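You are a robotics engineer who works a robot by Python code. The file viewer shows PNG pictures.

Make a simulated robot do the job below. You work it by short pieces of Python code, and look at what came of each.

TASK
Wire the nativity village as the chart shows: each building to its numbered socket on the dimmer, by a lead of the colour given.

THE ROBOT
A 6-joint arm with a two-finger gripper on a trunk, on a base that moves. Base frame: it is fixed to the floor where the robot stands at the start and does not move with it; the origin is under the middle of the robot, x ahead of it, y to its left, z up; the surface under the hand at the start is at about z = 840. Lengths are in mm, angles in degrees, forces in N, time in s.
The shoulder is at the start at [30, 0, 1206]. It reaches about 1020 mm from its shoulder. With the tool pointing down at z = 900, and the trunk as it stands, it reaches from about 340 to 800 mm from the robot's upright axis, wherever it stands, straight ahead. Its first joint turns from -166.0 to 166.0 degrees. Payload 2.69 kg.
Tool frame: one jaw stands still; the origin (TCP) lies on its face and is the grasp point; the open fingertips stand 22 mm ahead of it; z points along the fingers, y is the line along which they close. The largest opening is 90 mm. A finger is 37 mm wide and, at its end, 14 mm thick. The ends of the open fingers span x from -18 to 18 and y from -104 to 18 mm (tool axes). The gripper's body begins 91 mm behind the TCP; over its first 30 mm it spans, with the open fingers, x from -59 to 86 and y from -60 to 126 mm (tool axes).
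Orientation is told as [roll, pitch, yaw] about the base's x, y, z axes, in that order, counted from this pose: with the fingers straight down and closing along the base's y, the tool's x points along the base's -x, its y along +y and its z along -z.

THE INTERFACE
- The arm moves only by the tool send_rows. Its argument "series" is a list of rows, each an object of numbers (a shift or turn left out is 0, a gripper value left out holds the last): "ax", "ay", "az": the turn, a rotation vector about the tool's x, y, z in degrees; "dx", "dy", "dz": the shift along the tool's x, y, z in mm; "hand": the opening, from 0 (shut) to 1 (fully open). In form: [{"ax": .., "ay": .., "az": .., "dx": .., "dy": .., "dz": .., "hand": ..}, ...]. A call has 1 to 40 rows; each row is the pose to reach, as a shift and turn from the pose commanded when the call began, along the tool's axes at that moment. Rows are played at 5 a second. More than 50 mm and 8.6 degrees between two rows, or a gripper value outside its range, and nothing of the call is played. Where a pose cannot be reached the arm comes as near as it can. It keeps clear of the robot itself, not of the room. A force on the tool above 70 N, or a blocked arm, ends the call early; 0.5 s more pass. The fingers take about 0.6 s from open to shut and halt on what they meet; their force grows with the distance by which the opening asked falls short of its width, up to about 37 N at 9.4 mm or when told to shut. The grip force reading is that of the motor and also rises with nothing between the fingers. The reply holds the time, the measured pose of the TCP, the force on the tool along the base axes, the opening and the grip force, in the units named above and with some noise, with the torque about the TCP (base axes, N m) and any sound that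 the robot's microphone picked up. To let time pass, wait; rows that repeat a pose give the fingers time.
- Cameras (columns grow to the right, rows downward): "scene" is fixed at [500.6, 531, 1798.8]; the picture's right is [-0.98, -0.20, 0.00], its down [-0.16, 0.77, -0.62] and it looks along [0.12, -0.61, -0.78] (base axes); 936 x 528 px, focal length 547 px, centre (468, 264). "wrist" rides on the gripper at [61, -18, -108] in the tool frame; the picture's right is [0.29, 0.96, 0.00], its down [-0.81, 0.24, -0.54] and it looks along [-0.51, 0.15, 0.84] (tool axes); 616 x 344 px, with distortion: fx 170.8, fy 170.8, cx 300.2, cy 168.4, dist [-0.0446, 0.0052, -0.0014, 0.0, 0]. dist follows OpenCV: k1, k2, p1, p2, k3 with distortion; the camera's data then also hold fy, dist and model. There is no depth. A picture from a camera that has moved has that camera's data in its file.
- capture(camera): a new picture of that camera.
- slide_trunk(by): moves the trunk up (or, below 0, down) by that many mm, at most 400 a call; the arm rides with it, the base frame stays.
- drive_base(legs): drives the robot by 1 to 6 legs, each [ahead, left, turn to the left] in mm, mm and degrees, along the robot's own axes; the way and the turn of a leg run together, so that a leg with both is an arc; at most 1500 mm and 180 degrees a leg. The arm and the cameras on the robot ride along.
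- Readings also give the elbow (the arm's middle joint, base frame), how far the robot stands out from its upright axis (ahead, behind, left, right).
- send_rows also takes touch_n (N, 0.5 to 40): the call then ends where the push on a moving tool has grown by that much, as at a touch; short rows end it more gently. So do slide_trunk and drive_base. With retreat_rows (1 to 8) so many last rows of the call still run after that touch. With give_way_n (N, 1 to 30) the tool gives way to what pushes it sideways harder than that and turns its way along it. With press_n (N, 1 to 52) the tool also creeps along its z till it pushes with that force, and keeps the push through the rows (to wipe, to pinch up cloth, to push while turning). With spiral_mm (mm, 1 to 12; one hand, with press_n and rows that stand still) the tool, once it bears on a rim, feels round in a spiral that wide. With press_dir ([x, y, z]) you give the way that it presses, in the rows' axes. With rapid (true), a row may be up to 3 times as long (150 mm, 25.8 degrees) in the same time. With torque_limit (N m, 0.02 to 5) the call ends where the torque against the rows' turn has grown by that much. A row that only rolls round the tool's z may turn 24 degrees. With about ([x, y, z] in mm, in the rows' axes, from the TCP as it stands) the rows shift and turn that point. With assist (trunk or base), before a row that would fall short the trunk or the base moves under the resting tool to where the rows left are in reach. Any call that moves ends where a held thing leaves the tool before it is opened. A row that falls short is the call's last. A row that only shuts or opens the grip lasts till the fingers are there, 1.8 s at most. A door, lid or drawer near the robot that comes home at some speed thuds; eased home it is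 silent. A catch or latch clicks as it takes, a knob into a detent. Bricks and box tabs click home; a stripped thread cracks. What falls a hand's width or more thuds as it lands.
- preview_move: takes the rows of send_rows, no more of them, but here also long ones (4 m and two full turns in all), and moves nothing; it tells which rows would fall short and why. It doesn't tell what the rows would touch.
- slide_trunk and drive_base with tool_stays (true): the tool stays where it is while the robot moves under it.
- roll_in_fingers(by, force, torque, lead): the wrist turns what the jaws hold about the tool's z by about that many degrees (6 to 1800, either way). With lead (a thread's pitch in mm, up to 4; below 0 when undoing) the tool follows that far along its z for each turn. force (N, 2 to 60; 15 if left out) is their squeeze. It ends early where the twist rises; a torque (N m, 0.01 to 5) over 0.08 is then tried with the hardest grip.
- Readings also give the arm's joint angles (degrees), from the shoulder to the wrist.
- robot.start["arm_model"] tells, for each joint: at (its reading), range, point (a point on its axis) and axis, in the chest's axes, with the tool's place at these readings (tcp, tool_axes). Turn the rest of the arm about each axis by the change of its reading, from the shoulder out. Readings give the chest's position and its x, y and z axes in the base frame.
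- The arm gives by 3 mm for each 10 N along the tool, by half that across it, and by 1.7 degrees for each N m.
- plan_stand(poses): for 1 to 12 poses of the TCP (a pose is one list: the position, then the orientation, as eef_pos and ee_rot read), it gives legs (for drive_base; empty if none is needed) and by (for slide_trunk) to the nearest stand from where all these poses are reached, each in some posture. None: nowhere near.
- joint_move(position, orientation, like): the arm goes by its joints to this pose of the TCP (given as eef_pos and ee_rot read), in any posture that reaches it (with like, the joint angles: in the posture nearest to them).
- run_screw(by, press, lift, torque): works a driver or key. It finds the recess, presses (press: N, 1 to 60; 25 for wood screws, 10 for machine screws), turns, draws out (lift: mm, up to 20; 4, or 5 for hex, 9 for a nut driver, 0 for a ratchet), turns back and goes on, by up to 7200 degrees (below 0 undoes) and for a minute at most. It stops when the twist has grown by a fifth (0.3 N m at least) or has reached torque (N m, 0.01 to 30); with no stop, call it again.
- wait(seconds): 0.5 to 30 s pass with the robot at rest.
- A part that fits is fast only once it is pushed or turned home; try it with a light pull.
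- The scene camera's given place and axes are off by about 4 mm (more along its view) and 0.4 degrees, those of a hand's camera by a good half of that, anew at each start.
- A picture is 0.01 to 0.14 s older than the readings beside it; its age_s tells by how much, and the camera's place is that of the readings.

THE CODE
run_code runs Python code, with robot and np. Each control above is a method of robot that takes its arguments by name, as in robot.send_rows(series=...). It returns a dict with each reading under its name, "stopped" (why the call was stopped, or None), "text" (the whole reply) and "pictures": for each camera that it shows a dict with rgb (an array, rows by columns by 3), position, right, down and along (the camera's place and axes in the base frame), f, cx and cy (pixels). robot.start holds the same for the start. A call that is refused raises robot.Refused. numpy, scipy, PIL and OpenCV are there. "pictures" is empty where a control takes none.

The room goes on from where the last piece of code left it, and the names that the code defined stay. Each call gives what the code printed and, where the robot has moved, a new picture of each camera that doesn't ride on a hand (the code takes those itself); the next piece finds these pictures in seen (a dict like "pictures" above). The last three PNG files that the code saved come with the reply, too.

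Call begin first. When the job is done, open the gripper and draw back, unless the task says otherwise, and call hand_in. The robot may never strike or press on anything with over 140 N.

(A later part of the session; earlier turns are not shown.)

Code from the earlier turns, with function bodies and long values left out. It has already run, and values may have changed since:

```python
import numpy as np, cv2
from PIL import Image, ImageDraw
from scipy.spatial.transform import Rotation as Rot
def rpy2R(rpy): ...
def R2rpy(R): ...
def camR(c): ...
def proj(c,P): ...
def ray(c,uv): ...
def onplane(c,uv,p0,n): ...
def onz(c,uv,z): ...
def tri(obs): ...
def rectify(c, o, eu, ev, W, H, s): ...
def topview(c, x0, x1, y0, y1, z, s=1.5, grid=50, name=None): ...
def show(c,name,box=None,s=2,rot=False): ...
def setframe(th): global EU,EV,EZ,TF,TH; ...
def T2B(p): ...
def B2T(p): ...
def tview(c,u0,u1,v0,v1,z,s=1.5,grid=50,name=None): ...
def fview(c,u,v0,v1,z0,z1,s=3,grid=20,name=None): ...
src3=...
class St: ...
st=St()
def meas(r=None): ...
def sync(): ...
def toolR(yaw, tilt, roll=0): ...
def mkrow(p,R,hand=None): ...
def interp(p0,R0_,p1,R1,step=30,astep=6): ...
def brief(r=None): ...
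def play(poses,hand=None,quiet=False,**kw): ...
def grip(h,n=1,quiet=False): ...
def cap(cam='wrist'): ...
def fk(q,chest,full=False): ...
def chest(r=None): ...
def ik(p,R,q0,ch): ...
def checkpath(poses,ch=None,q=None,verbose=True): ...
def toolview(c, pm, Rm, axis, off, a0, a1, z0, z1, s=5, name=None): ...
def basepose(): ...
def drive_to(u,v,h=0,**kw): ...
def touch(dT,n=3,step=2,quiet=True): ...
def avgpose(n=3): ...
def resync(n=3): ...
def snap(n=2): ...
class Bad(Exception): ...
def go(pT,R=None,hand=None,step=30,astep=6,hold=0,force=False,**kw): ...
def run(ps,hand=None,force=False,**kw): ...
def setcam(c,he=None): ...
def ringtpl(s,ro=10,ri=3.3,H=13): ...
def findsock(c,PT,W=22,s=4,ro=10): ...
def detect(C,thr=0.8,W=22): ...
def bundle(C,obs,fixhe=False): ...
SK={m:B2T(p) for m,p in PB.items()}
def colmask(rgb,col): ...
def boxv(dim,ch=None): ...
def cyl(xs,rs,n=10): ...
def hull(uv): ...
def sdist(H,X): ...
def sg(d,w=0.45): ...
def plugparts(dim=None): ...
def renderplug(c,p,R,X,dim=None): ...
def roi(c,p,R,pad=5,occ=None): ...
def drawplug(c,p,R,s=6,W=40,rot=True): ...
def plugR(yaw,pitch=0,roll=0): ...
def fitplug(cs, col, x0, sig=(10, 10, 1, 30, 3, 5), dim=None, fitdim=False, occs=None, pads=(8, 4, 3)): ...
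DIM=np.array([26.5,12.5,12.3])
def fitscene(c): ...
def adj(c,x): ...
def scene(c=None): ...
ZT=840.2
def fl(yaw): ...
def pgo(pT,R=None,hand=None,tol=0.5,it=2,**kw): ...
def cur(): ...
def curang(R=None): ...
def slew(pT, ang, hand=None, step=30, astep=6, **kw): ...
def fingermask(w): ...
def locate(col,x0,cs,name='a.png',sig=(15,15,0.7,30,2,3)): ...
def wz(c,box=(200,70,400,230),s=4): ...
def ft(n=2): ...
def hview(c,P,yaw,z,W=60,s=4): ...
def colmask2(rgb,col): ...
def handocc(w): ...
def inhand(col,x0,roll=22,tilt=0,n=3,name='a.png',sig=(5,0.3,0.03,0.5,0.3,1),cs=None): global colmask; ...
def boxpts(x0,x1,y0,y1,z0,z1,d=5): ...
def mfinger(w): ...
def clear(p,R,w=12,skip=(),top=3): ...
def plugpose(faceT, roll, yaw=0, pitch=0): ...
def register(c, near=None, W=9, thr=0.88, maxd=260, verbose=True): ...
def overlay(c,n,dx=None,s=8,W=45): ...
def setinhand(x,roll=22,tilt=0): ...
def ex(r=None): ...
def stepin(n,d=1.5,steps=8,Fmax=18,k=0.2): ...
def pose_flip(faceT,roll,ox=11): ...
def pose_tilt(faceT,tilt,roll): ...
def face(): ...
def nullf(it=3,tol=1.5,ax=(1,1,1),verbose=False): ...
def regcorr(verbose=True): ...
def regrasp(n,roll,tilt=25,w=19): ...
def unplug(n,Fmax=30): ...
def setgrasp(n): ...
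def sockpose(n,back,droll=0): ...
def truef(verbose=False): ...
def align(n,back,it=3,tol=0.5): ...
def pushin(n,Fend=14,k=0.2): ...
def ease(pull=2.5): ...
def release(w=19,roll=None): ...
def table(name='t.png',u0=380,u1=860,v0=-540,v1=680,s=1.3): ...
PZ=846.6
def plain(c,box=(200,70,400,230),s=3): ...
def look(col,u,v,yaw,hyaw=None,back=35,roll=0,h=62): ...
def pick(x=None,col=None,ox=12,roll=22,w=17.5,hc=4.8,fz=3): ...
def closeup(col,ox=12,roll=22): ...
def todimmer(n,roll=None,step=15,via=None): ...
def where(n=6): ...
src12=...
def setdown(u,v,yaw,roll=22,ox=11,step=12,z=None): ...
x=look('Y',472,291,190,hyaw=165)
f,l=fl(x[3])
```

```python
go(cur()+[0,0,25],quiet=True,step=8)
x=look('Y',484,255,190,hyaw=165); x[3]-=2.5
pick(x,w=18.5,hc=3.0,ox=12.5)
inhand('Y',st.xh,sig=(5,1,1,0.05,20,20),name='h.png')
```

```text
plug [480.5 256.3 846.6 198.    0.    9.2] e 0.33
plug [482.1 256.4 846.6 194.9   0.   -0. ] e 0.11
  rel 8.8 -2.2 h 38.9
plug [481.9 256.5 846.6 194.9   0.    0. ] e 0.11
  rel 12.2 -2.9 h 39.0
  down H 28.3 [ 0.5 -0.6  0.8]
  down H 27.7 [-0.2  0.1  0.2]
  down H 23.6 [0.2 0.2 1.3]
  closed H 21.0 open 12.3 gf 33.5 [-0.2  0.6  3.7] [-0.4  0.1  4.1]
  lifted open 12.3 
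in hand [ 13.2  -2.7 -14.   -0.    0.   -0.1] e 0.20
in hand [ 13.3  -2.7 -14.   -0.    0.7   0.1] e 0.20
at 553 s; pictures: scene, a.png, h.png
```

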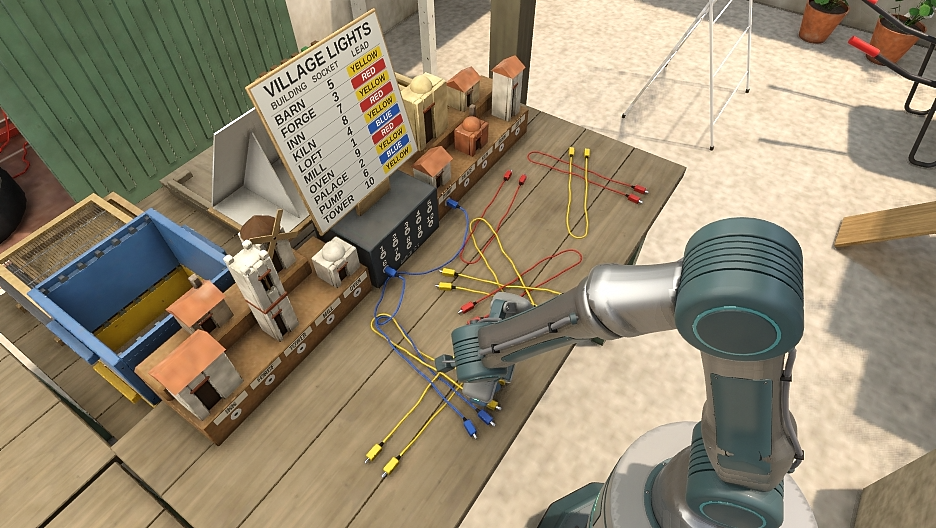

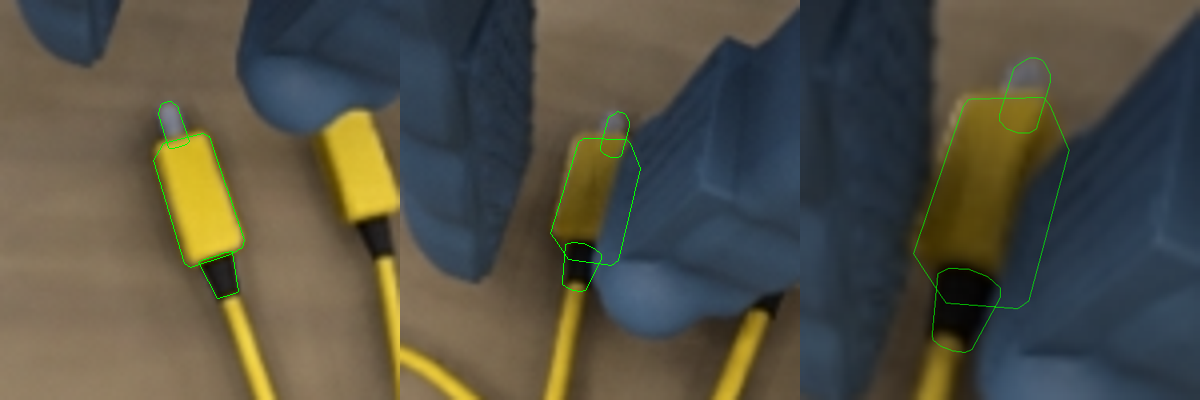

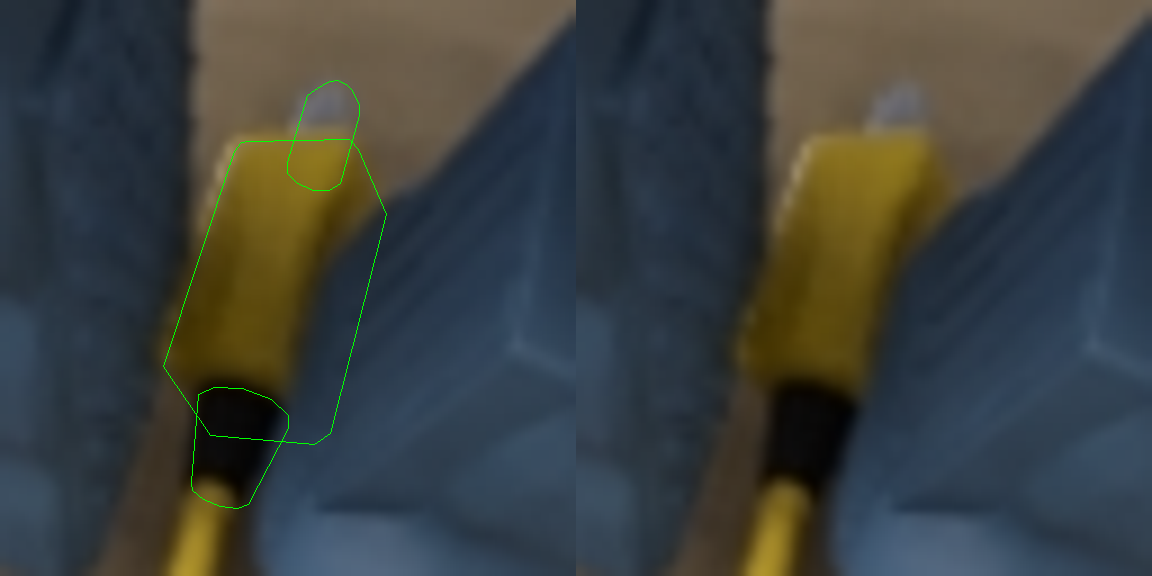

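```python
setinhand([13.3,-2.8,-14.2,0,0,0])
todimmer(7,via=[([560,220,940],(100,0,15)),([660,170,930],(10,0,10))]); s,d,F=pushin(7)
if s: ease(); release()
c=setcam(snap(1)); show(c,'b.png',rot=True,s=1.6)
```

```text
t565 T [737.1 145.7 915.2] yaw 0.2 tilt -0.1 roll 9.6 F [-0.2 -0.5 -0.2] open 12.3 gf 32.3 q [12, 42, 0, 71, 10, 69, -16] 
   >> joints allow a turn about the tool's z of: [180.0, -150.0]
  align [-6.   0.3  0.4] 6
  align [ 0.5 -0.3 -0.4] 6
  in [-9.6  0.7 -2.2] [-2.  -0.5 -1.1] 12.3 
  in [-7.4 -0.1 -1.2] [-4.8 -0.1  0.9] 12.3 
  in [-5.9  0.5 -2.1] [-7.3  0.5  1.6] 12.3 
  in [-5.  -0.6 -1.4] [-9.6  1.3 -0.3] 12.3 
  in [-2.5  1.2 -1.5] [-8.   0.6  1.1] 12.3 
  in [-1.   1.1 -0.6] [-8.3  1.1 -0.4] 12.3 heard: snap
  in [-0.3  0.7 -1.1] [-10.8   1.   -0.3] 12.3 
  in [-0.4  0.6 -1.1] [-16.8   0.1   0.4] 12.3 
  end [-1.3 -0.7 -0.1] snap True
  eased [ 2.  -1.3 -1.9]
  released
at 587 s; pictures: scene, a.png, b.png
```

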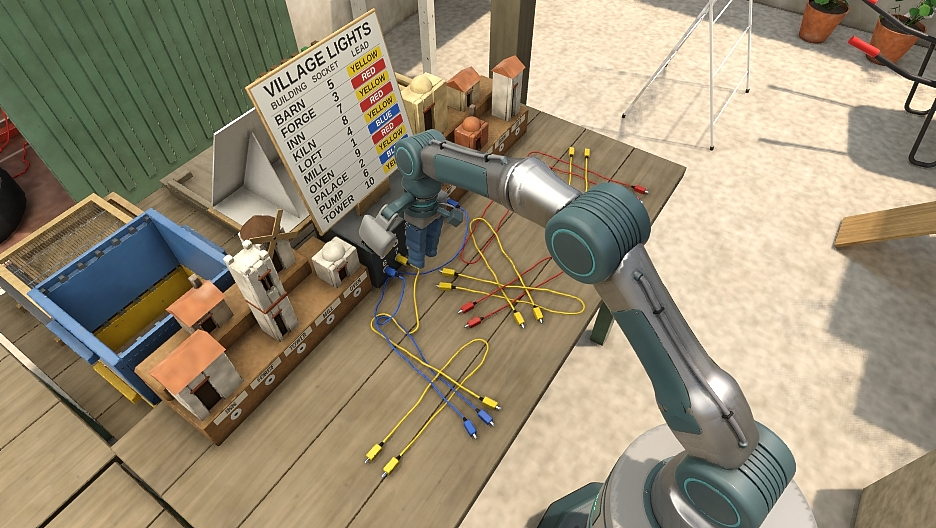

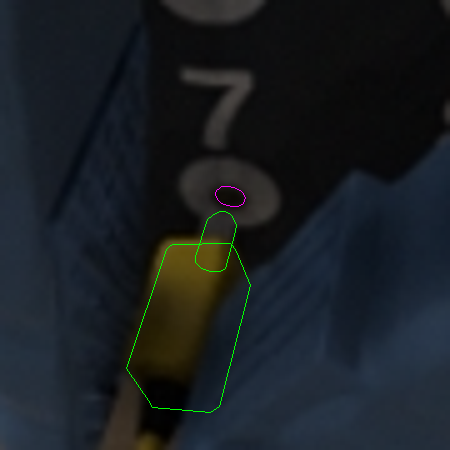

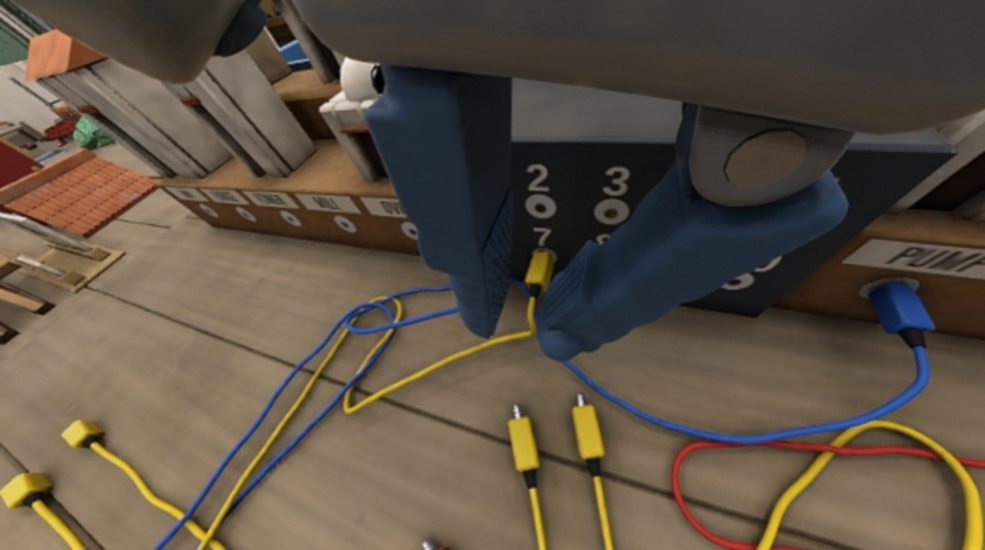

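```python
src14=r'''
def truep():
    c=setcam(snap(1)); dx,ob=register(c,verbose=False); st.c=c
    if dx is None: dx=st.dx; print('  (no sockets seen)')
    st.dx=dx; st.nob=len(ob); return B2T(c['tp'])+dx
def regrasp(n,roll,tilt=25,w=18.5,gap=2.3):
    R=toolR(0,tilt,roll); Rr=Rot.from_euler('x',roll,degrees=True).as_matrix()
    pT=SK[n]-Rr@np.array([29.5,-6.1,-2.]); lat=Rr@[0,1,0.]; up=Rr@[0,0,1.]
    slew(pT+up*44+[-20,0,0]+lat*gap,(0,tilt,roll),hand=w/90,quiet=True)
    tgt=pT+up*37+[-4,0,0]+lat*gap; go(tgt,R,quiet=True,step=8)
    for i in range(3):
        d=truep()-tgt
        if abs(d[1])<0.6 and np.abs(d).max()<1.3: break
        go(cur()-d,quiet=True)
    r=touch(-up*37+[4,0,0],4.5,2.0)
    if r['stopped']: brief(); raise Bad('touch on way down')
    d=truep()-(pT+lat*0.4); go(cur()-np.clip(d,-3,3),quiet=True)
    grip(10/90,2,True); F=nullf(2,2.0,(0,1,0)); grip(0,2,True); F=nullf(3)
    st.tilt=tilt; st.roll=roll; d=truep()-pT; p,Rm=st.c['tp'],st.c['tR']
    st.plR=Rm.T@plugR(0,0,roll); st.pl=Rm.T@(T2B(SK[n]-st.dx-[DIM[0]/2,0,0])-p); st.Rg=st.R
    print('regrasp',np.round(d,1),'open',st.r['opening'],st.r['finger_force'],'F',np.round(F,1),'pl',np.round(st.pl,1),st.nob)
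    if not 9<st.r['opening']<16: raise Bad('odd opening')
def unplug(n,Fmax=25):
    log=[]
    for i in range(14):
        go(cur()+[-2.5,0,0],quiet=True); e=ex(); F,T=ft(1); e+=ex(); d=face()+st.dx-SK[n]
        log.append('%.1f/%.1f%s'%(d[0],F[0],e))
        if F[0]>Fmax: print(log); raise Bad('hard pull')
        if d[0]<-9: break
    print('  out',log,st.r['opening'])
    go(cur()+[-12,0,0],quiet=True,step=4)
def carry(pT,R,step=10,Flim=4,seg=60):
    p0=cur(); R0_=st.R; n=int(max(1,np.ceil(np.linalg.norm(np.array(pT)-p0)/seg))); rv=Rot.from_matrix(R0_.T@R).as_rotvec(); log=[]
    for k in range(1,n+1):
        go(p0+(np.array(pT)-p0)*k/n,R0_@Rot.from_rotvec(rv*k/n).as_matrix(),step=step,quiet=True); e=ex(); F,T=ft(1); e+=ex()
        log.append('%.1f%s'%(np.linalg.norm(F),e))
        if np.linalg.norm(F)>Flim: print('  carry',log); brief(); raise Bad('lead pulls')
    print('  carry',log)
def tobuilding(n,z=35,roll=0,back=50):
    go(cur()+[-20,0,z],quiet=True,step=10)
    pT,R=sockpose(n,back,roll-st.roll); carry([pT[0],pT[1],pT[2]+z],R)
    pT,R=sockpose(n,20,roll-st.roll); go(pT,R,step=8,quiet=True); align(n,16)
    Image.fromarray(overlay(st.c,n,st.dx,s=5)).save('a.png')
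def finish(n):
    s,d,F=pushin(n)
    if not s: raise Bad('no snap')
    ease(); release()
'''
open('ops5.py','w').write(src14); exec(src14)
regrasp(7,-12); unplug(7); c=setcam(snap(1)); Image.fromarray(overlay(c,7,st.dx,s=5)).save('a.png')
```

```text
regrasp [-1.1 -0.2  0. ] open 11.7 32.8 F [ 0.9 -1.  -0. ] pl [-14.9  -5.9   9.1] 6
  out ['-0.5/7.7', '-1.9/8.2', '-8.1/-1.4heard: pop', '-11.4/-0.0'] 11.7
at 607 s; pictures: scene, a.png
```

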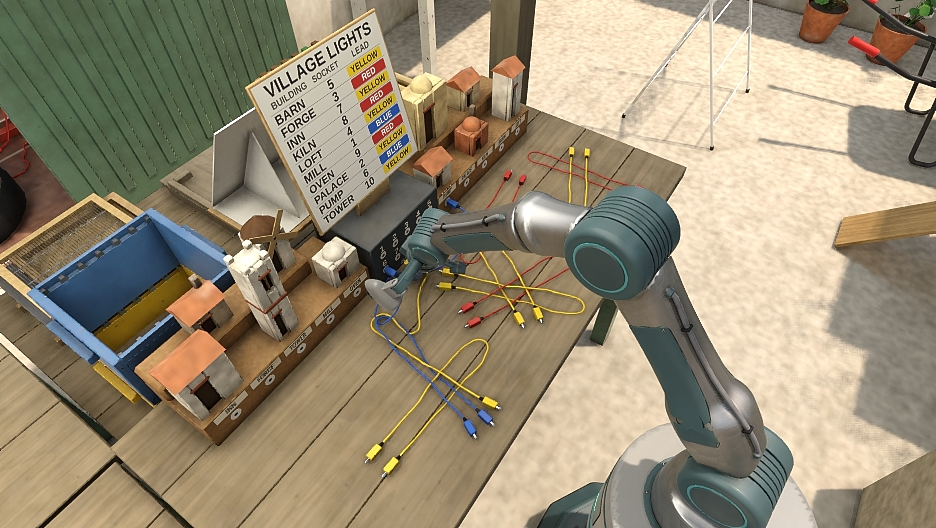

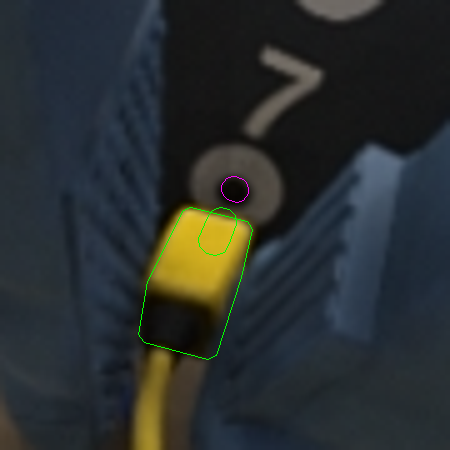

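```python
tobuilding('INN',z=45); finish('INN')
c=setcam(snap(1)); show(c,'b.png',rot=True,s=1.3)
slew([700,480,980],(0,20,0),quiet=True); slew([560,60,1000],(0,10,0),quiet=True)
table('c.png',400,850,0,680,1.8)
```

```text
carry ['0.3', '0.6', '0.1', '0.5', '0.5', '0.3', '0.4', '0.6']
  align [-5.3 -1.3 -2.4] 1
  align [ 0.7 -0.5 -0.9] 1
  align [-0.1  0.3 -0.4] 1
  in [-8.3 -0.   0.2] [-1.6 -2.3  0.7] 11.7 
  in [-5.5  0.6  0.7] [-4.2 -0.5  0.1] 11.7 
  in [-5.5  1.   0.1] [-7.8 -0.9  0.2] 11.7 
  in [-4.2 -1.1 -0.3] [-9.2  0.  -0.2] 11.7 
  in [-2.1  0.5  0.2] [-8.1 -0.3 -0.1] 11.7 
  in [-0.6  0.2  0.8] [-8.3 -0.7 -0.5] 11.7 heard: snap
  in [-0.3  0.2  0.9] [-13.   -1.8  -0.3] 11.7 
!! stopped/short None 8.0 0.6
t644 T [793.2 586.6 881.7] yaw -0.1 tilt 24.7 roll -0.5 F [-17.7  -1.1  -0.3] open 11.7 gf 32.8 q [-30, 50, 0, 65, -17, 45, 40] 
   >> joints allow a turn about the tool's z of: [130.0, -210.0]
Traceback (most recent call last):
  File "code53", line 1, in <module>
    tobuilding('INN',z=45); finish('INN')
                            ~~~~~~^^^^^^^
  File "code14", line 6, in go
    return run(ps+[ps[-1]]*hold,hand,force,**kw)
  File "code14", line 13, in run
    if not st.ok: raise Bad('move stopped')
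                  ^^^^^^^^^^^^^^^^^^^^^^^^^
Bad: move stopped
at 644 s; pictures: scene, a.png
```

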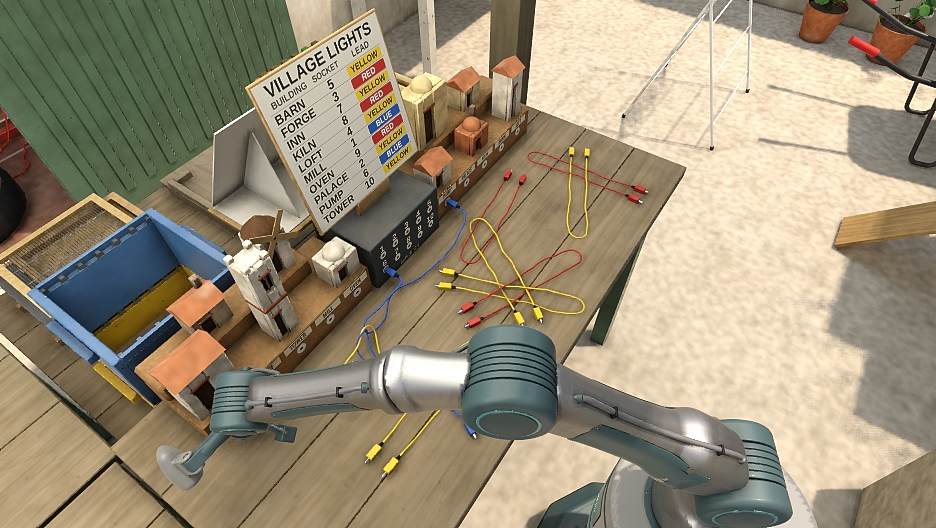

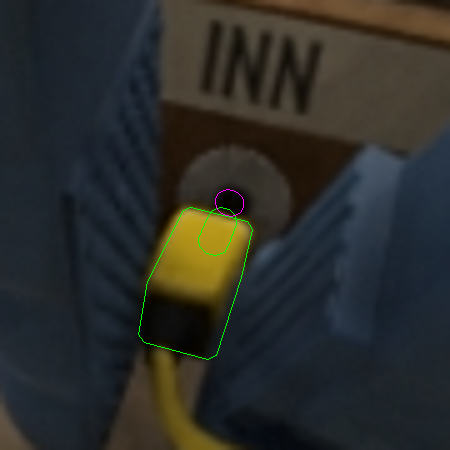

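```python
src3b=src3[src3.index('def play('):src3.index('def go(')].replace('err>8','err>15'); exec(src3b)
ease(); release(); resync(1)
c=setcam(snap(1)); show(c,'b.png',rot=True,s=1.3)
slew([700,480,980],(0,20,0),quiet=True); slew([560,20,1000],(0,10,0),quiet=True)
table('c.png',400,850,0,680,1.8)
```

```text
eased [ 0.5  2.3 -1. ]
  released
at 659 s; pictures: scene, b.png, c.png
```

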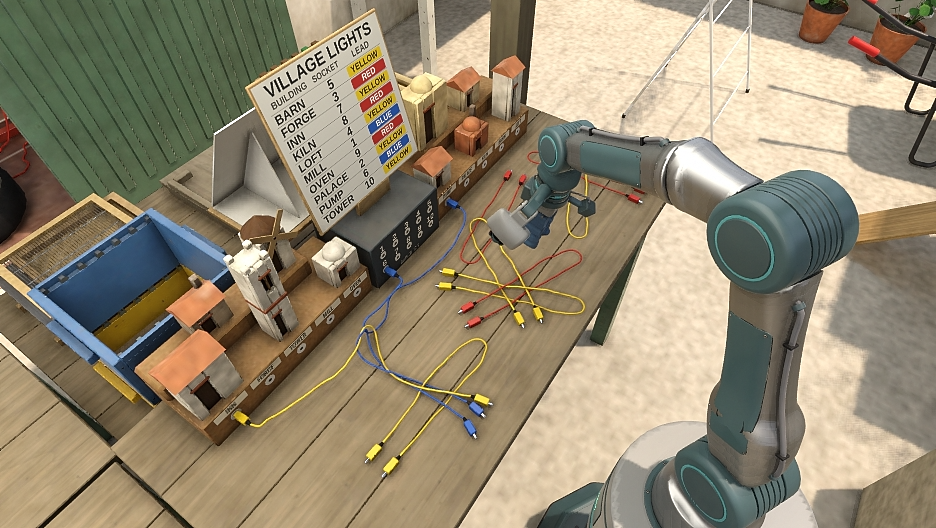

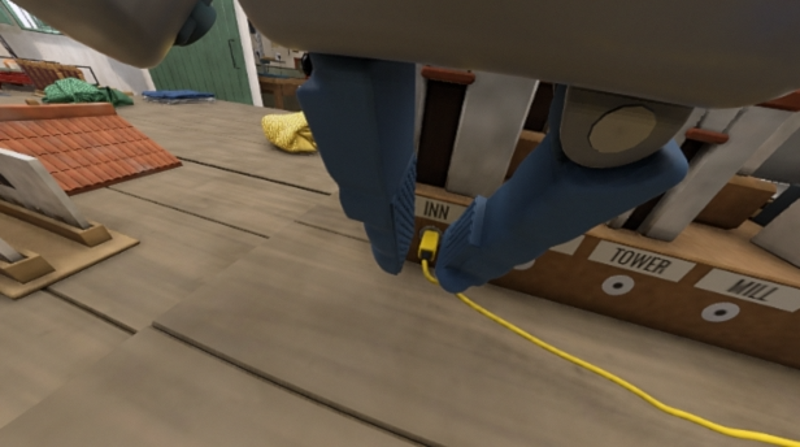

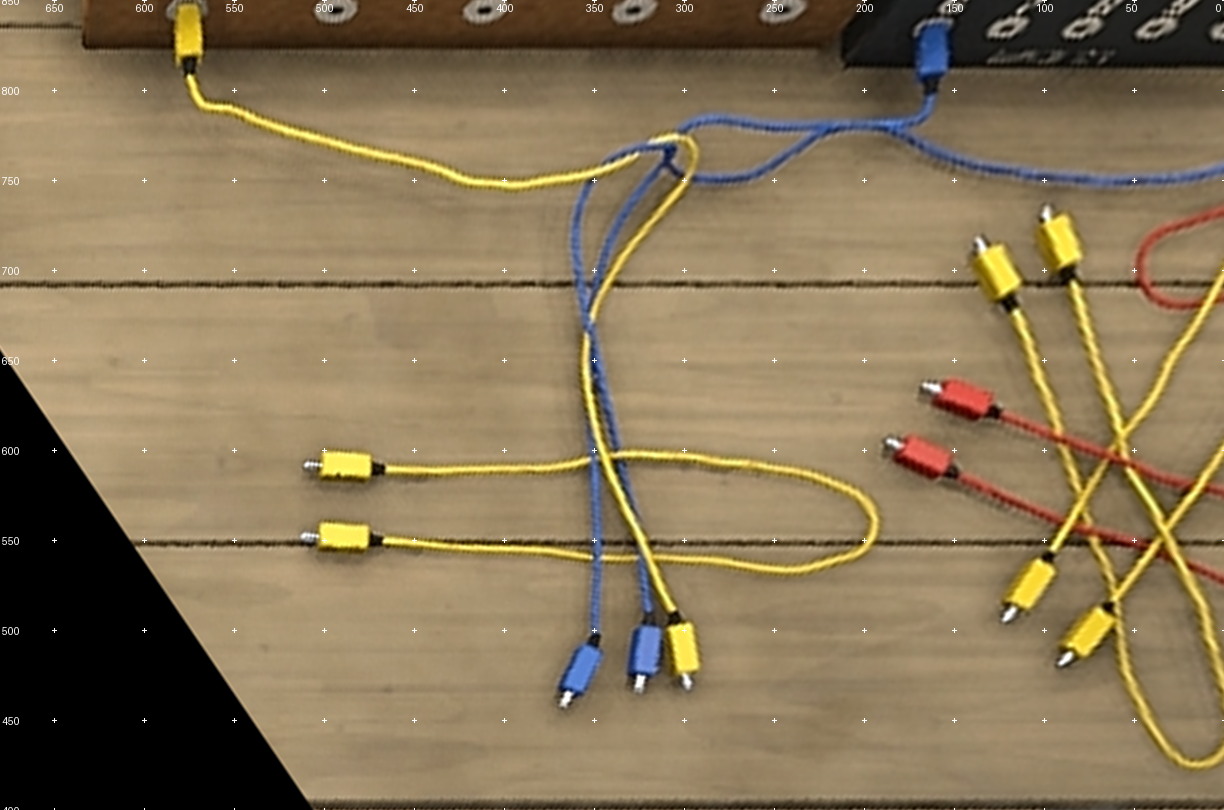

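```python
src15=r'''
def drag(u,v,hyaw,dT,side=6.5,along=0,press=2.5,dyaw=0):
    # fixed fingertip on the plug's top; 'side' = how far the plug's axis lies under the finger from its face
    f,l=fl(hyaw); P=np.array([u,v,0.])-l*side+f*along
    if cur()[2]<905: go(np.r_[cur()[:2],910],quiet=True,step=10)
    slew(P+[0,0,905],(hyaw,0,0),hand=0.05,quiet=True); go(P+[0,0,ZT+42],quiet=True,step=8)
    r=touch([0,0,-12],2.5,1.0); H=meas()[0][2]-ZT; print('  top H %.1f'%H,r['stopped'] is not None)
    ps=interp(st.p,st.R,st.p+T2B(dT),toolR(hyaw+dyaw,0,0),3,3)
    st.r=robot.send_rows(series=[mkrow(p,R) for p,R in ps],press_n=press); sync(); brief()
    go(cur()+[0,0,30],quiet=True,step=8); resync(1)
'''
open('ops6.py','w').write(src15); exec(src15)
slew([520,300,925],(0,0,0),quiet=True,hand=0.5); c=setcam(snap(2))
x,e=locate('Y',[490,301,PZ,186,0,0],[c],sig=(15,15,0.01,30,.1,.1),name='a.png')
drag(x[0],x[1],x[3]-180,[0,-40,0])
slew([540,280,915],(0,0,0),quiet=True,hand=0.5); c=setcam(snap(1)); tview(c,440,580,200,400,848,4,name='b.png',grid=20)
```

```text
plug [487.6 302.7 846.6 187.8   0.    0. ] e 0.29
  top H 35.1 True
t671 T [488.7 256.1 869.4] yaw 7.9 tilt -0.0 roll 0.1 F [ 0.1  0.1 -0.6] open 5.1 gf 0.0 q [-1, 13, 0, 128, 0, 39, -7] 
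   >> joints allow a turn about the tool's z of: [180.0, -160.0]
at 674 s; pictures: scene, a.png, b.png
```

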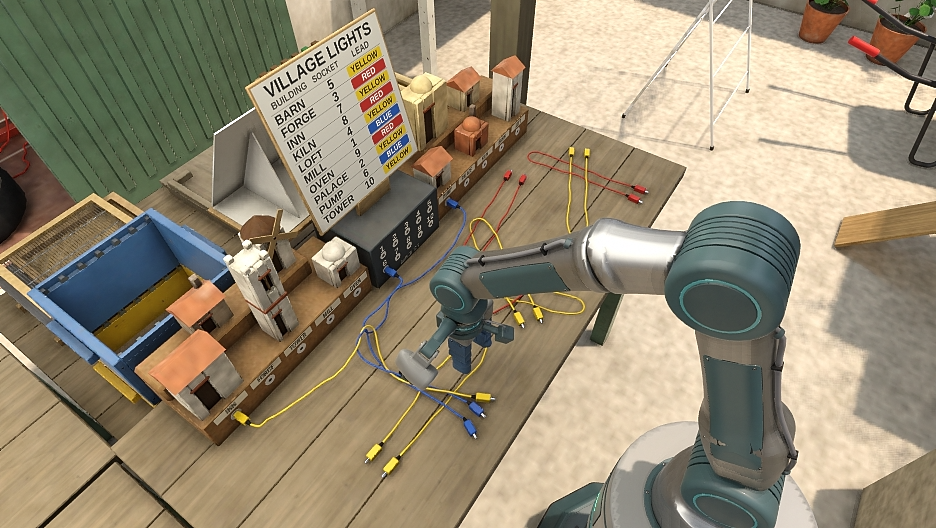

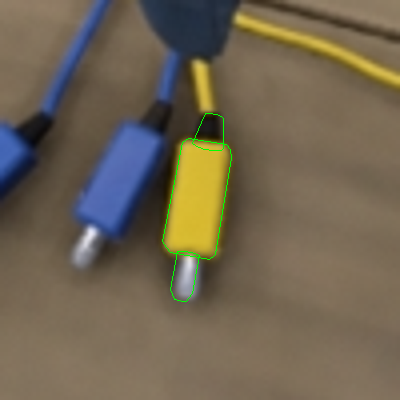

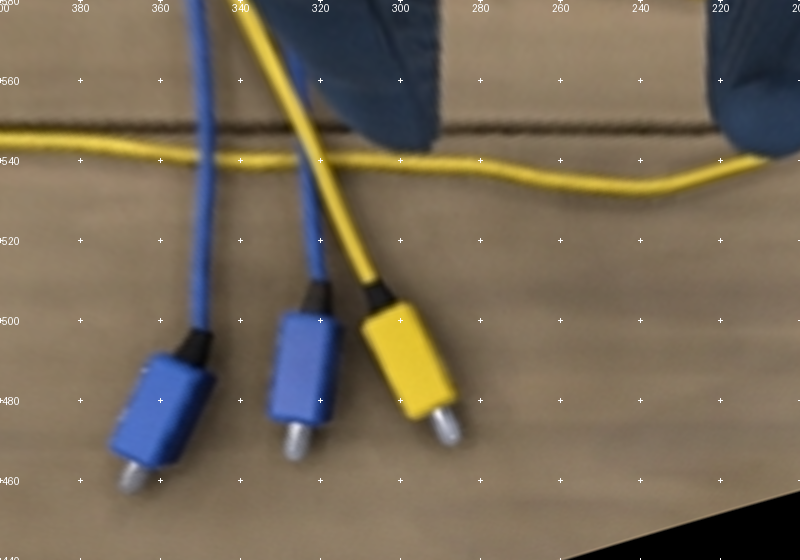

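```python
src16=r'''
def wedge(x,hyaw,dist,he=9.5,gap=2.2,along=0,roll=25,he2=7,dirT=None):
    # fixed finger's edge on the hand's left of plug x, pushes it to the hand's right; along = finger middle ahead (hand) of plug middle
    f,l=fl(hyaw); s,c_=np.sin(np.radians(roll)),np.cos(np.radians(roll))
    P=np.r_[x[:2],0]+l*(6.1+gap-22*s)+f*along; zt=ZT+he+22*c_
    if cur()[2]<905: go(np.r_[cur()[:2],910],quiet=True,step=10)
    slew(P+[0,0,905],(hyaw,0,roll),hand=0.04,quiet=True); pgo(P+[0,0,zt+8],it=1)
    r=touch([0,0,-8],2.5,1.0); print('  edge h %.1f'%(meas()[0][2]-ZT-22*c_),r['stopped'] is not None)
    d=-l if dirT is None else np.array(dirT,float)
    r=touch(d*8,4,1.5); r=touch(d*4+[0,0,he2-he],4,1.5); r=touch(d*(dist-12),4,2); print('  pushed',r['stopped'])
    go(cur()-d*5,quiet=True); go(cur()+[0,0,30],quiet=True,step=8); resync(1)
def peek(u,v,W=70,name='b.png',hyaw=0,s=4,z=848):
    f,l=fl(hyaw)
    if cur()[2]<905: go(np.r_[cur()[:2],912],quiet=True,step=10)
    slew(np.array([u,v,925])+f*50+l*10,(hyaw,0,0),quiet=True,hand=0.6); c=setcam(snap(1)); st.c1=c
    tview(c,u-W,u+W,v-1.4*W,v+1.4*W,z,s,name=name,grid=20); return c
'''
open('ops7.py','w').write(src16); exec(src16)
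x,e=locate('Y',[489,298,PZ,205,0,0],[c],sig=(15,15,0.01,30,.1,.1),name=None)
wedge(x,x[3]-180,42,along=-9)
c=peek(490,290)
```

```text
plug [490.  297.6 846.6 206.    0.    0. ] e 0.23
  edge h 10.7 True
  pushed None
at 691 s; pictures: scene, b.png
```

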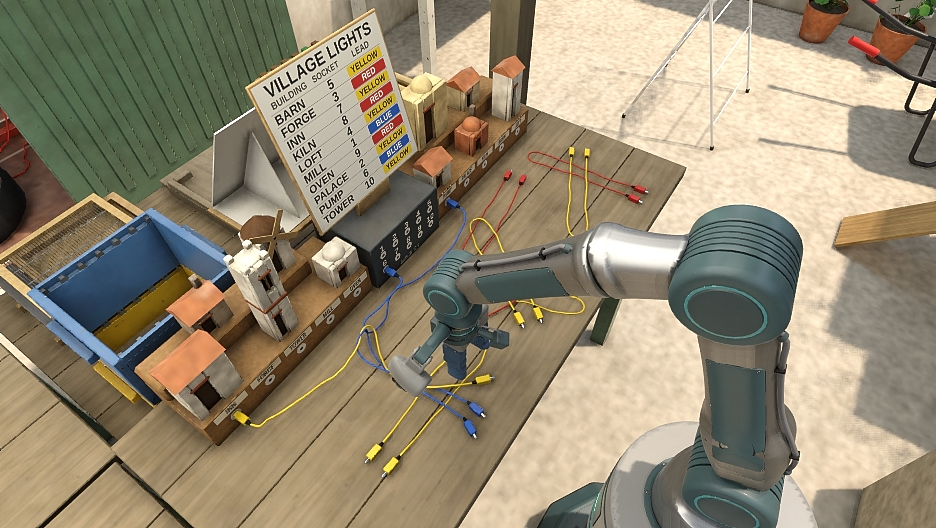

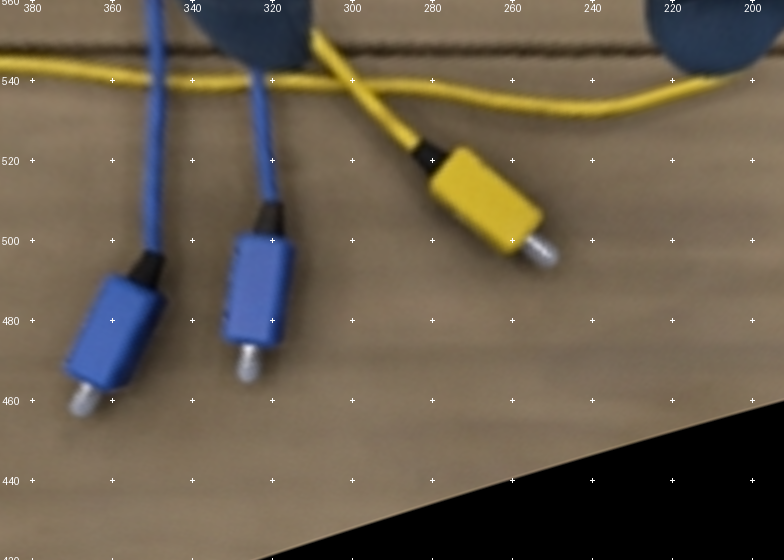

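```python
src17=r'''
def sweep(u,v,dyaw,dist,he=0.9,hyaw=None,lift=True):
    # face of the fixed finger at (u,v), pushing in direction dyaw ; upright hand
    hyaw=dyaw+90 if hyaw is None else hyaw; d,_=fl(dyaw)
    if cur()[2]<905: go(np.r_[cur()[:2],910],quiet=True,step=10)
    slew([u,v,905],(hyaw,0,0),hand=0.04,quiet=True); pgo([u,v,ZT+38],it=1)
    r=touch([0,0,-18],2.5,1.2); H=meas()[0][2]-ZT; print('  sweep H %.1f'%H,r['stopped'] is not None)
    if H>24.5: go(cur()+[0,0,25],quiet=True); raise Bad('on something')
    go(cur()+[0,0,he+0.6],quiet=True); r=touch(d*dist,4,2.5); print('  swept',r['stopped'])
    go(cur()-d*4,quiet=True); go(cur()+[0,0,35],quiet=True,step=8); resync(1)
'''
open('ops8.py','w').write(src17); exec(src17)
sweep(527,232,0,32)
c=peek(520,270)
```

```text
sweep H 21.6 True
  swept None
at 712 s; pictures: scene, b.png
```

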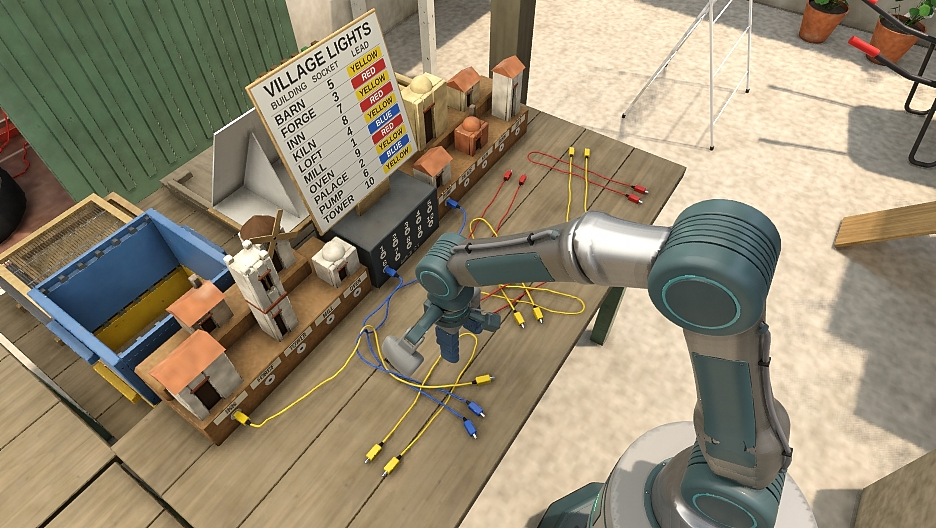

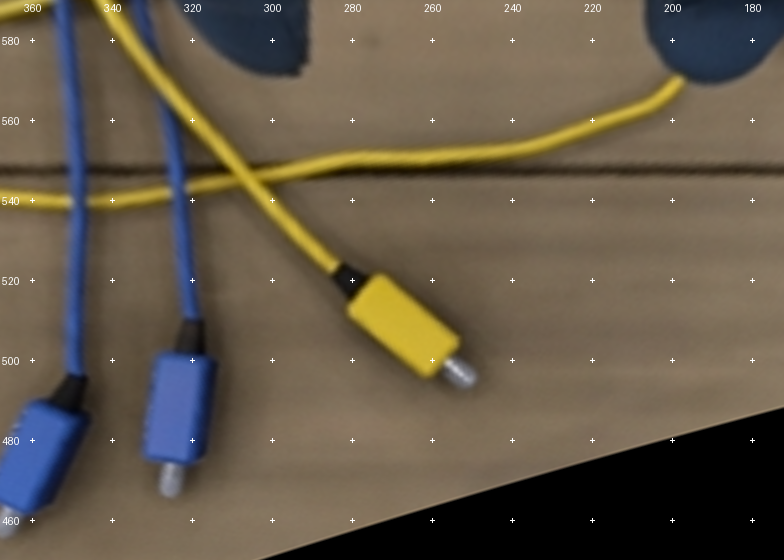

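```python
x=look('Y',509,267,-127); pick(ox=11.5)
inhand('Y',st.xh,sig=(5,1,1,0.05,20,20),name=None)
```

```text
plug [ 509.3  266.6  846.6 -130.7    0.   -12.6] e 0.41
Traceback (most recent call last):
  File "code58", line 1, in <module>
    x=look('Y',509,267,-127); pick(ox=11.5)
                              ~~~~^^^^^^^^^
  File "code14", line 11, in run
    raise Bad('path err %.1f margins %s end %s maxstep %.0f'%(e,np.round(m),np.round(Q[-1]),np.abs(np.diff(Q,axis=0)).max()))
Bad: path err 0.0 margins [151.  92.  15. 128.  75.  -1.] end [-13.   9.   0. 132. -36.  31. 173.] maxstep 16
at 718 s; pictures: scene, a.png
```

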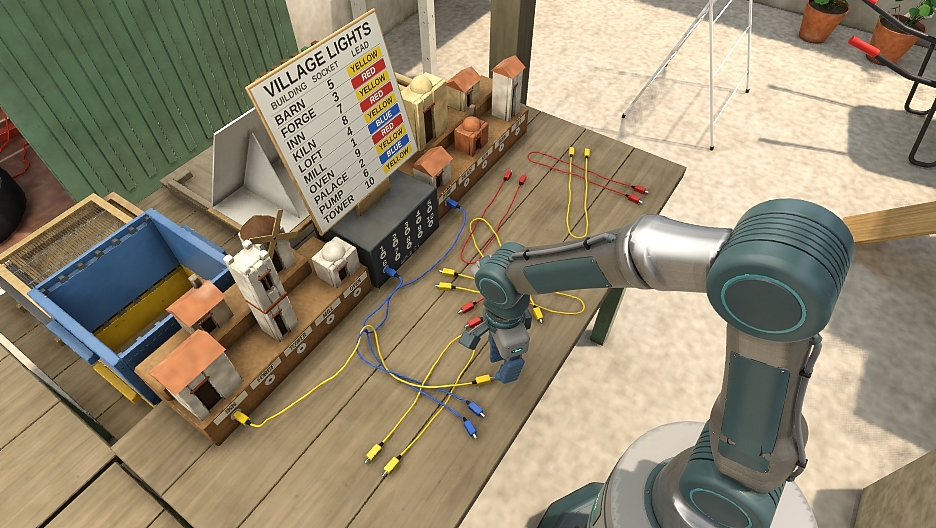

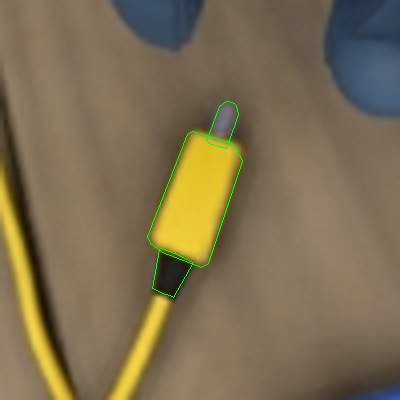

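```python
src12=src12.replace("sig=(15,15,0.01,30,.3,.6)","sig=(15,15,0.01,30,.03,.03)").replace("sig=(6,6,0.01,1,.1,.3)","sig=(6,6,0.01,1,.03,.03)")
open('ops3.py','w').write(src12); exec(src12)
go(cur()+[0,0,20],quiet=True); drive_to(65,340,0); resync(1)
x=look('Y',509,267,-128); pick(ox=11.5)
inhand('Y',st.xh,sig=(5,1,1,0.05,20,20),name=None)
```

```text
t720 T [495.6 327.5 930.7] yaw -127.1 tilt 0.1 roll -0.1 F [-0.7  0.1 -0.9] open 23.9 gf 0.0 q [2, 8, 0, 123, 0, 49, 125] 
base [ 63.2 340. ] -0.07 [185.3, 291.1, -22.9] chest z 989.4
plug [ 509.5  266.   846.6 -132.9   -0.    -0. ] e 0.26
plug [ 509.3  267.7  846.6 -133.4    0.    -0. ] e 0.10
  rel 12.5 -2.7 h 38.3
plug [ 509.9  266.2  846.6 -133.6    0.    -0. ] e 0.11
  rel 11.4 -3.8 h 39.8
  down H 25.0 [0.2 0.9 0.9]
  closed H 23.0 open 12.1 gf 37.0 [0.2 1.  2.9] [0.1 0.4 3.4]
  lifted open 12.1 
in hand [ 11.4  -2.8 -14.   -0.    0.    0. ] e 0.17
in hand [ 11.   -3.  -13.5  -0.    1.    1.4] e 0.16
at 737 s; pictures: scene, h.png, a.png
```

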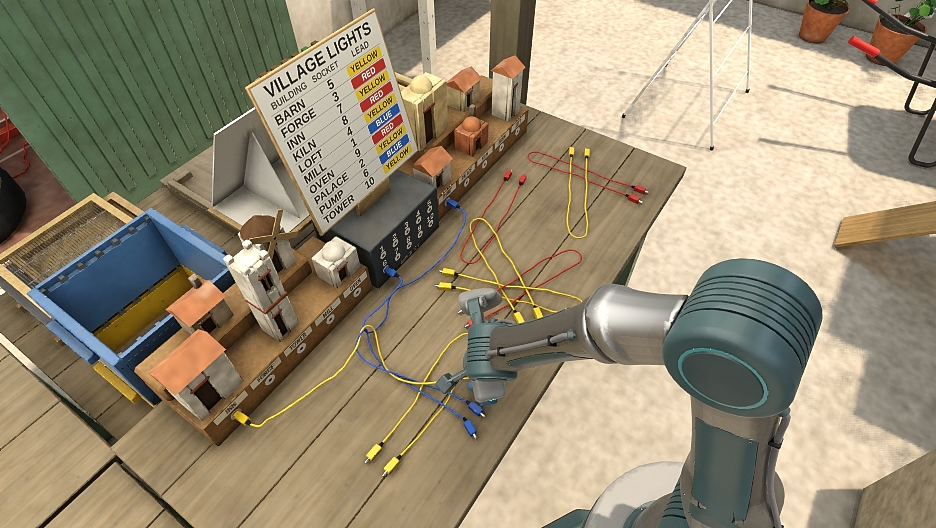

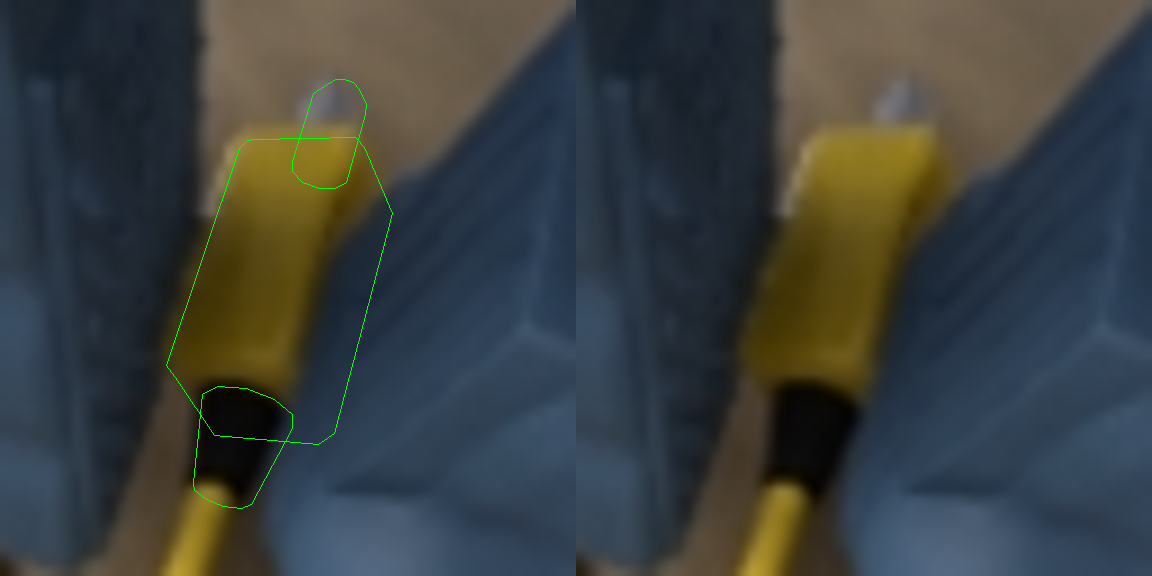

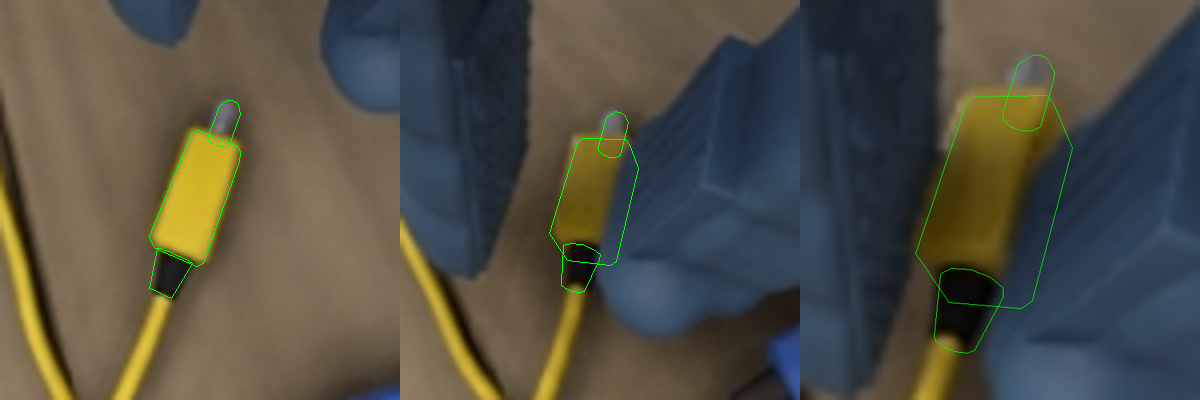

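```python
setinhand([11.8,-2.7,-14.2,0,0,0])
go(cur()+[0,0,35],quiet=True,step=10)
slew([600,220,925],(-70,0,15),step=12,astep=5,quiet=True); print(ft(1)[0])
slew([680,170,925],(-10,0,10),step=12,astep=5,quiet=True); print(ft(1)[0])
todimmer(7); print(ft(1)[0]); finish(7)
slew([700,160,950],(0,20,5),quiet=True); c=setcam(snap(1)); show(c,'b.png',rot=True,s=1.6)
slew([560,480,1020],(0,10,0),quiet=True); drive_to(60,60,0); resync(1); slew([520,480,1020],(0,10,0),quiet=True)
```

```text
[ 0.05961542  0.22010453 -0.5       ]
[ 0.3043931   0.12745525 -0.4       ]
t747 T [742.3 149.1 916.1] yaw 0.4 tilt 0.4 roll 9.7 F [ 0.3 -0.3  0.7] open 12.1 gf 36.8 q [20, 46, 0, 64, 10, 73, -23] 
   >> joints allow a turn about the tool's z of: [190.0, -150.0]
  align [-4.5  2.7  0.9] 6
  align [ 0.4 -0.6  0.5] 6
  align [ 0.5  0.1 -0.1] 6
[-0.09505754  0.25291118 -0.25      ]
  in [-7.3  0.8  0.3] [-2.8 -1.  -1. ] 12.1 
  in [-7.2 -0.2  1.1] [-4.7  0.6  0.6] 12.1 
  in [-3.5 -0.6  0.3] [-8.1 -0.7  1.4] 12.1 
  in [-5.4  0.7  0.3] [-9.9  1.1  0.1] 12.1 
  in [-3.  -0.1  1.2] [-8.1 -0.3  0. ] 12.1 heard: snap
  in [ 0.1 -0.4  0.8] [-9.9  0.4 -0.8] 12.1 
  in [ 0.1 -0.4  0.7] [-14.8   1.3   1.5] 12.1 
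  end [-1.  -0.7 -0.2] snap True
  eased [-1.2 -2.8 -1. ]
  released 
t778 T [ 556.1  201.2 1019.7] yaw -0.1 tilt 10.2 roll -0.2 F [ 0.2  0.7 -0.2] open 18.9 gf 0.1 q [-19, 8, 0, 109, -4, 54, 21] 
base [59.6 60.6] -0.28 [77.2, 35.8, -23.1] chest z 988.7
at 781 s; pictures: scene, a.png, b.png
```

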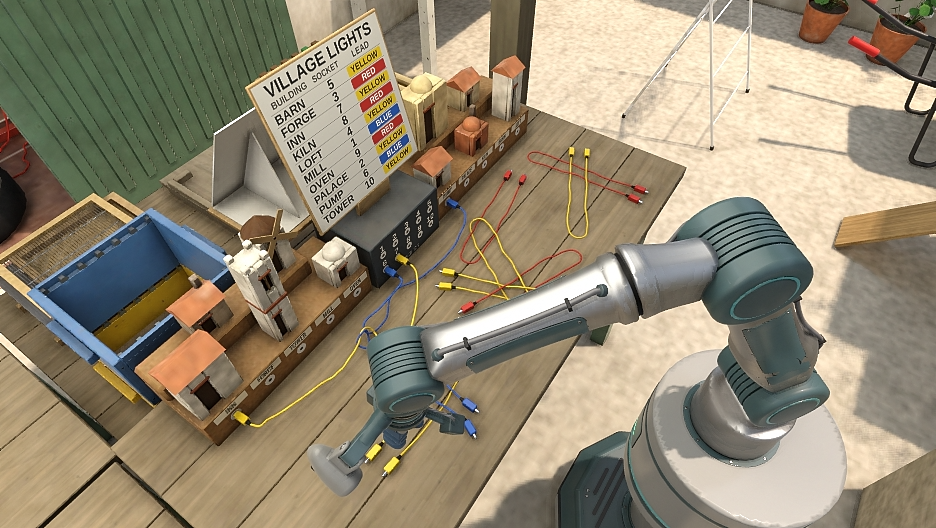

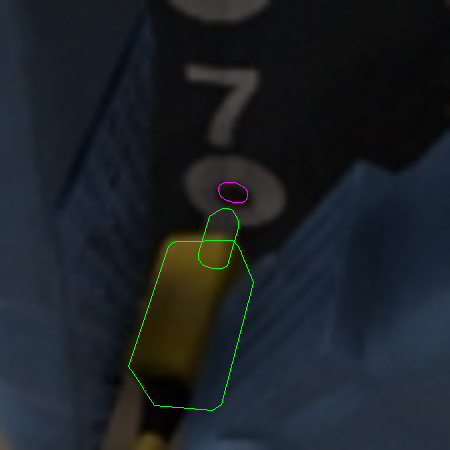

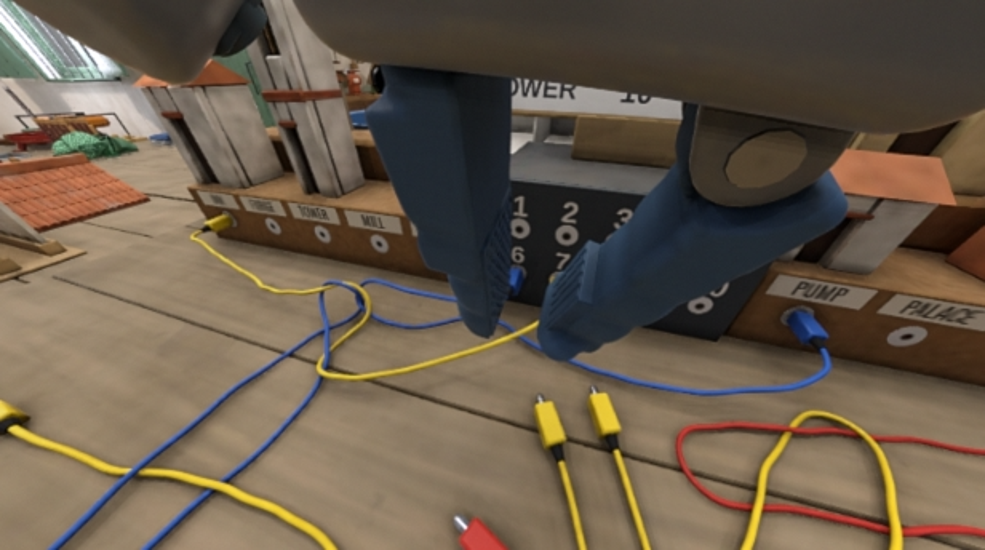

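```python
table('a.png',400,850,-520,220,1.7)
def pickpose(u,v,yaw,roll=22,ox=12,H=21):
    f,l=fl(yaw); return T2B(np.array([u,v,ZT+H])-f*ox+l*3),toolR(yaw,0,roll)
def clr(p,R,w=20): return [x for x in clear(p,R,w,top=12) if x[2]!='table'][:3]
for u,v in ((779,-254),(741,-261)):
    for ro in (22,28): print(u,v,ro,clr(*pickpose(u,v,-78,ro)),clr(*pickpose(u,v,-78,ro,H=58)))
```

```text
779 -254 22 [(-10.5, 'side', 'kilndome'), (-0.1, 'side', 'kiln'), (14.7, 'fix', 'baseR')] [(14.7, 'fix', 'baseR'), (15.6, 'side', 'backR'), (19.2, 'side', 'kilndome')]
779 -254 28 [(-0.4, 'side', 'kilndome'), (9.0, 'side', 'kiln'), (13.6, 'fix', 'baseR')] [(13.6, 'fix', 'baseR'), (29.1, 'side', 'backR'), (30.3, 'side', 'kilndome')]
741 -261 22 [(11.1, 'side', 'kilndome'), (13.1, 'side', 'kiln'), (52.7, 'fix', 'baseR')] [(33.7, 'side', 'kilndome'), (47.4, 'side', 'kiln'), (52.7, 'fix', 'baseR')]
741 -261 28 [(25.3, 'side', 'kilndome'), (27.1, 'side', 'kiln'), (51.6, 'fix', 'baseR')] [(48.4, 'side', 'kilndome'), (51.6, 'fix', 'baseR'), (59.7, 'side', 'kiln')]
at 781 s; pictures: a.png
```

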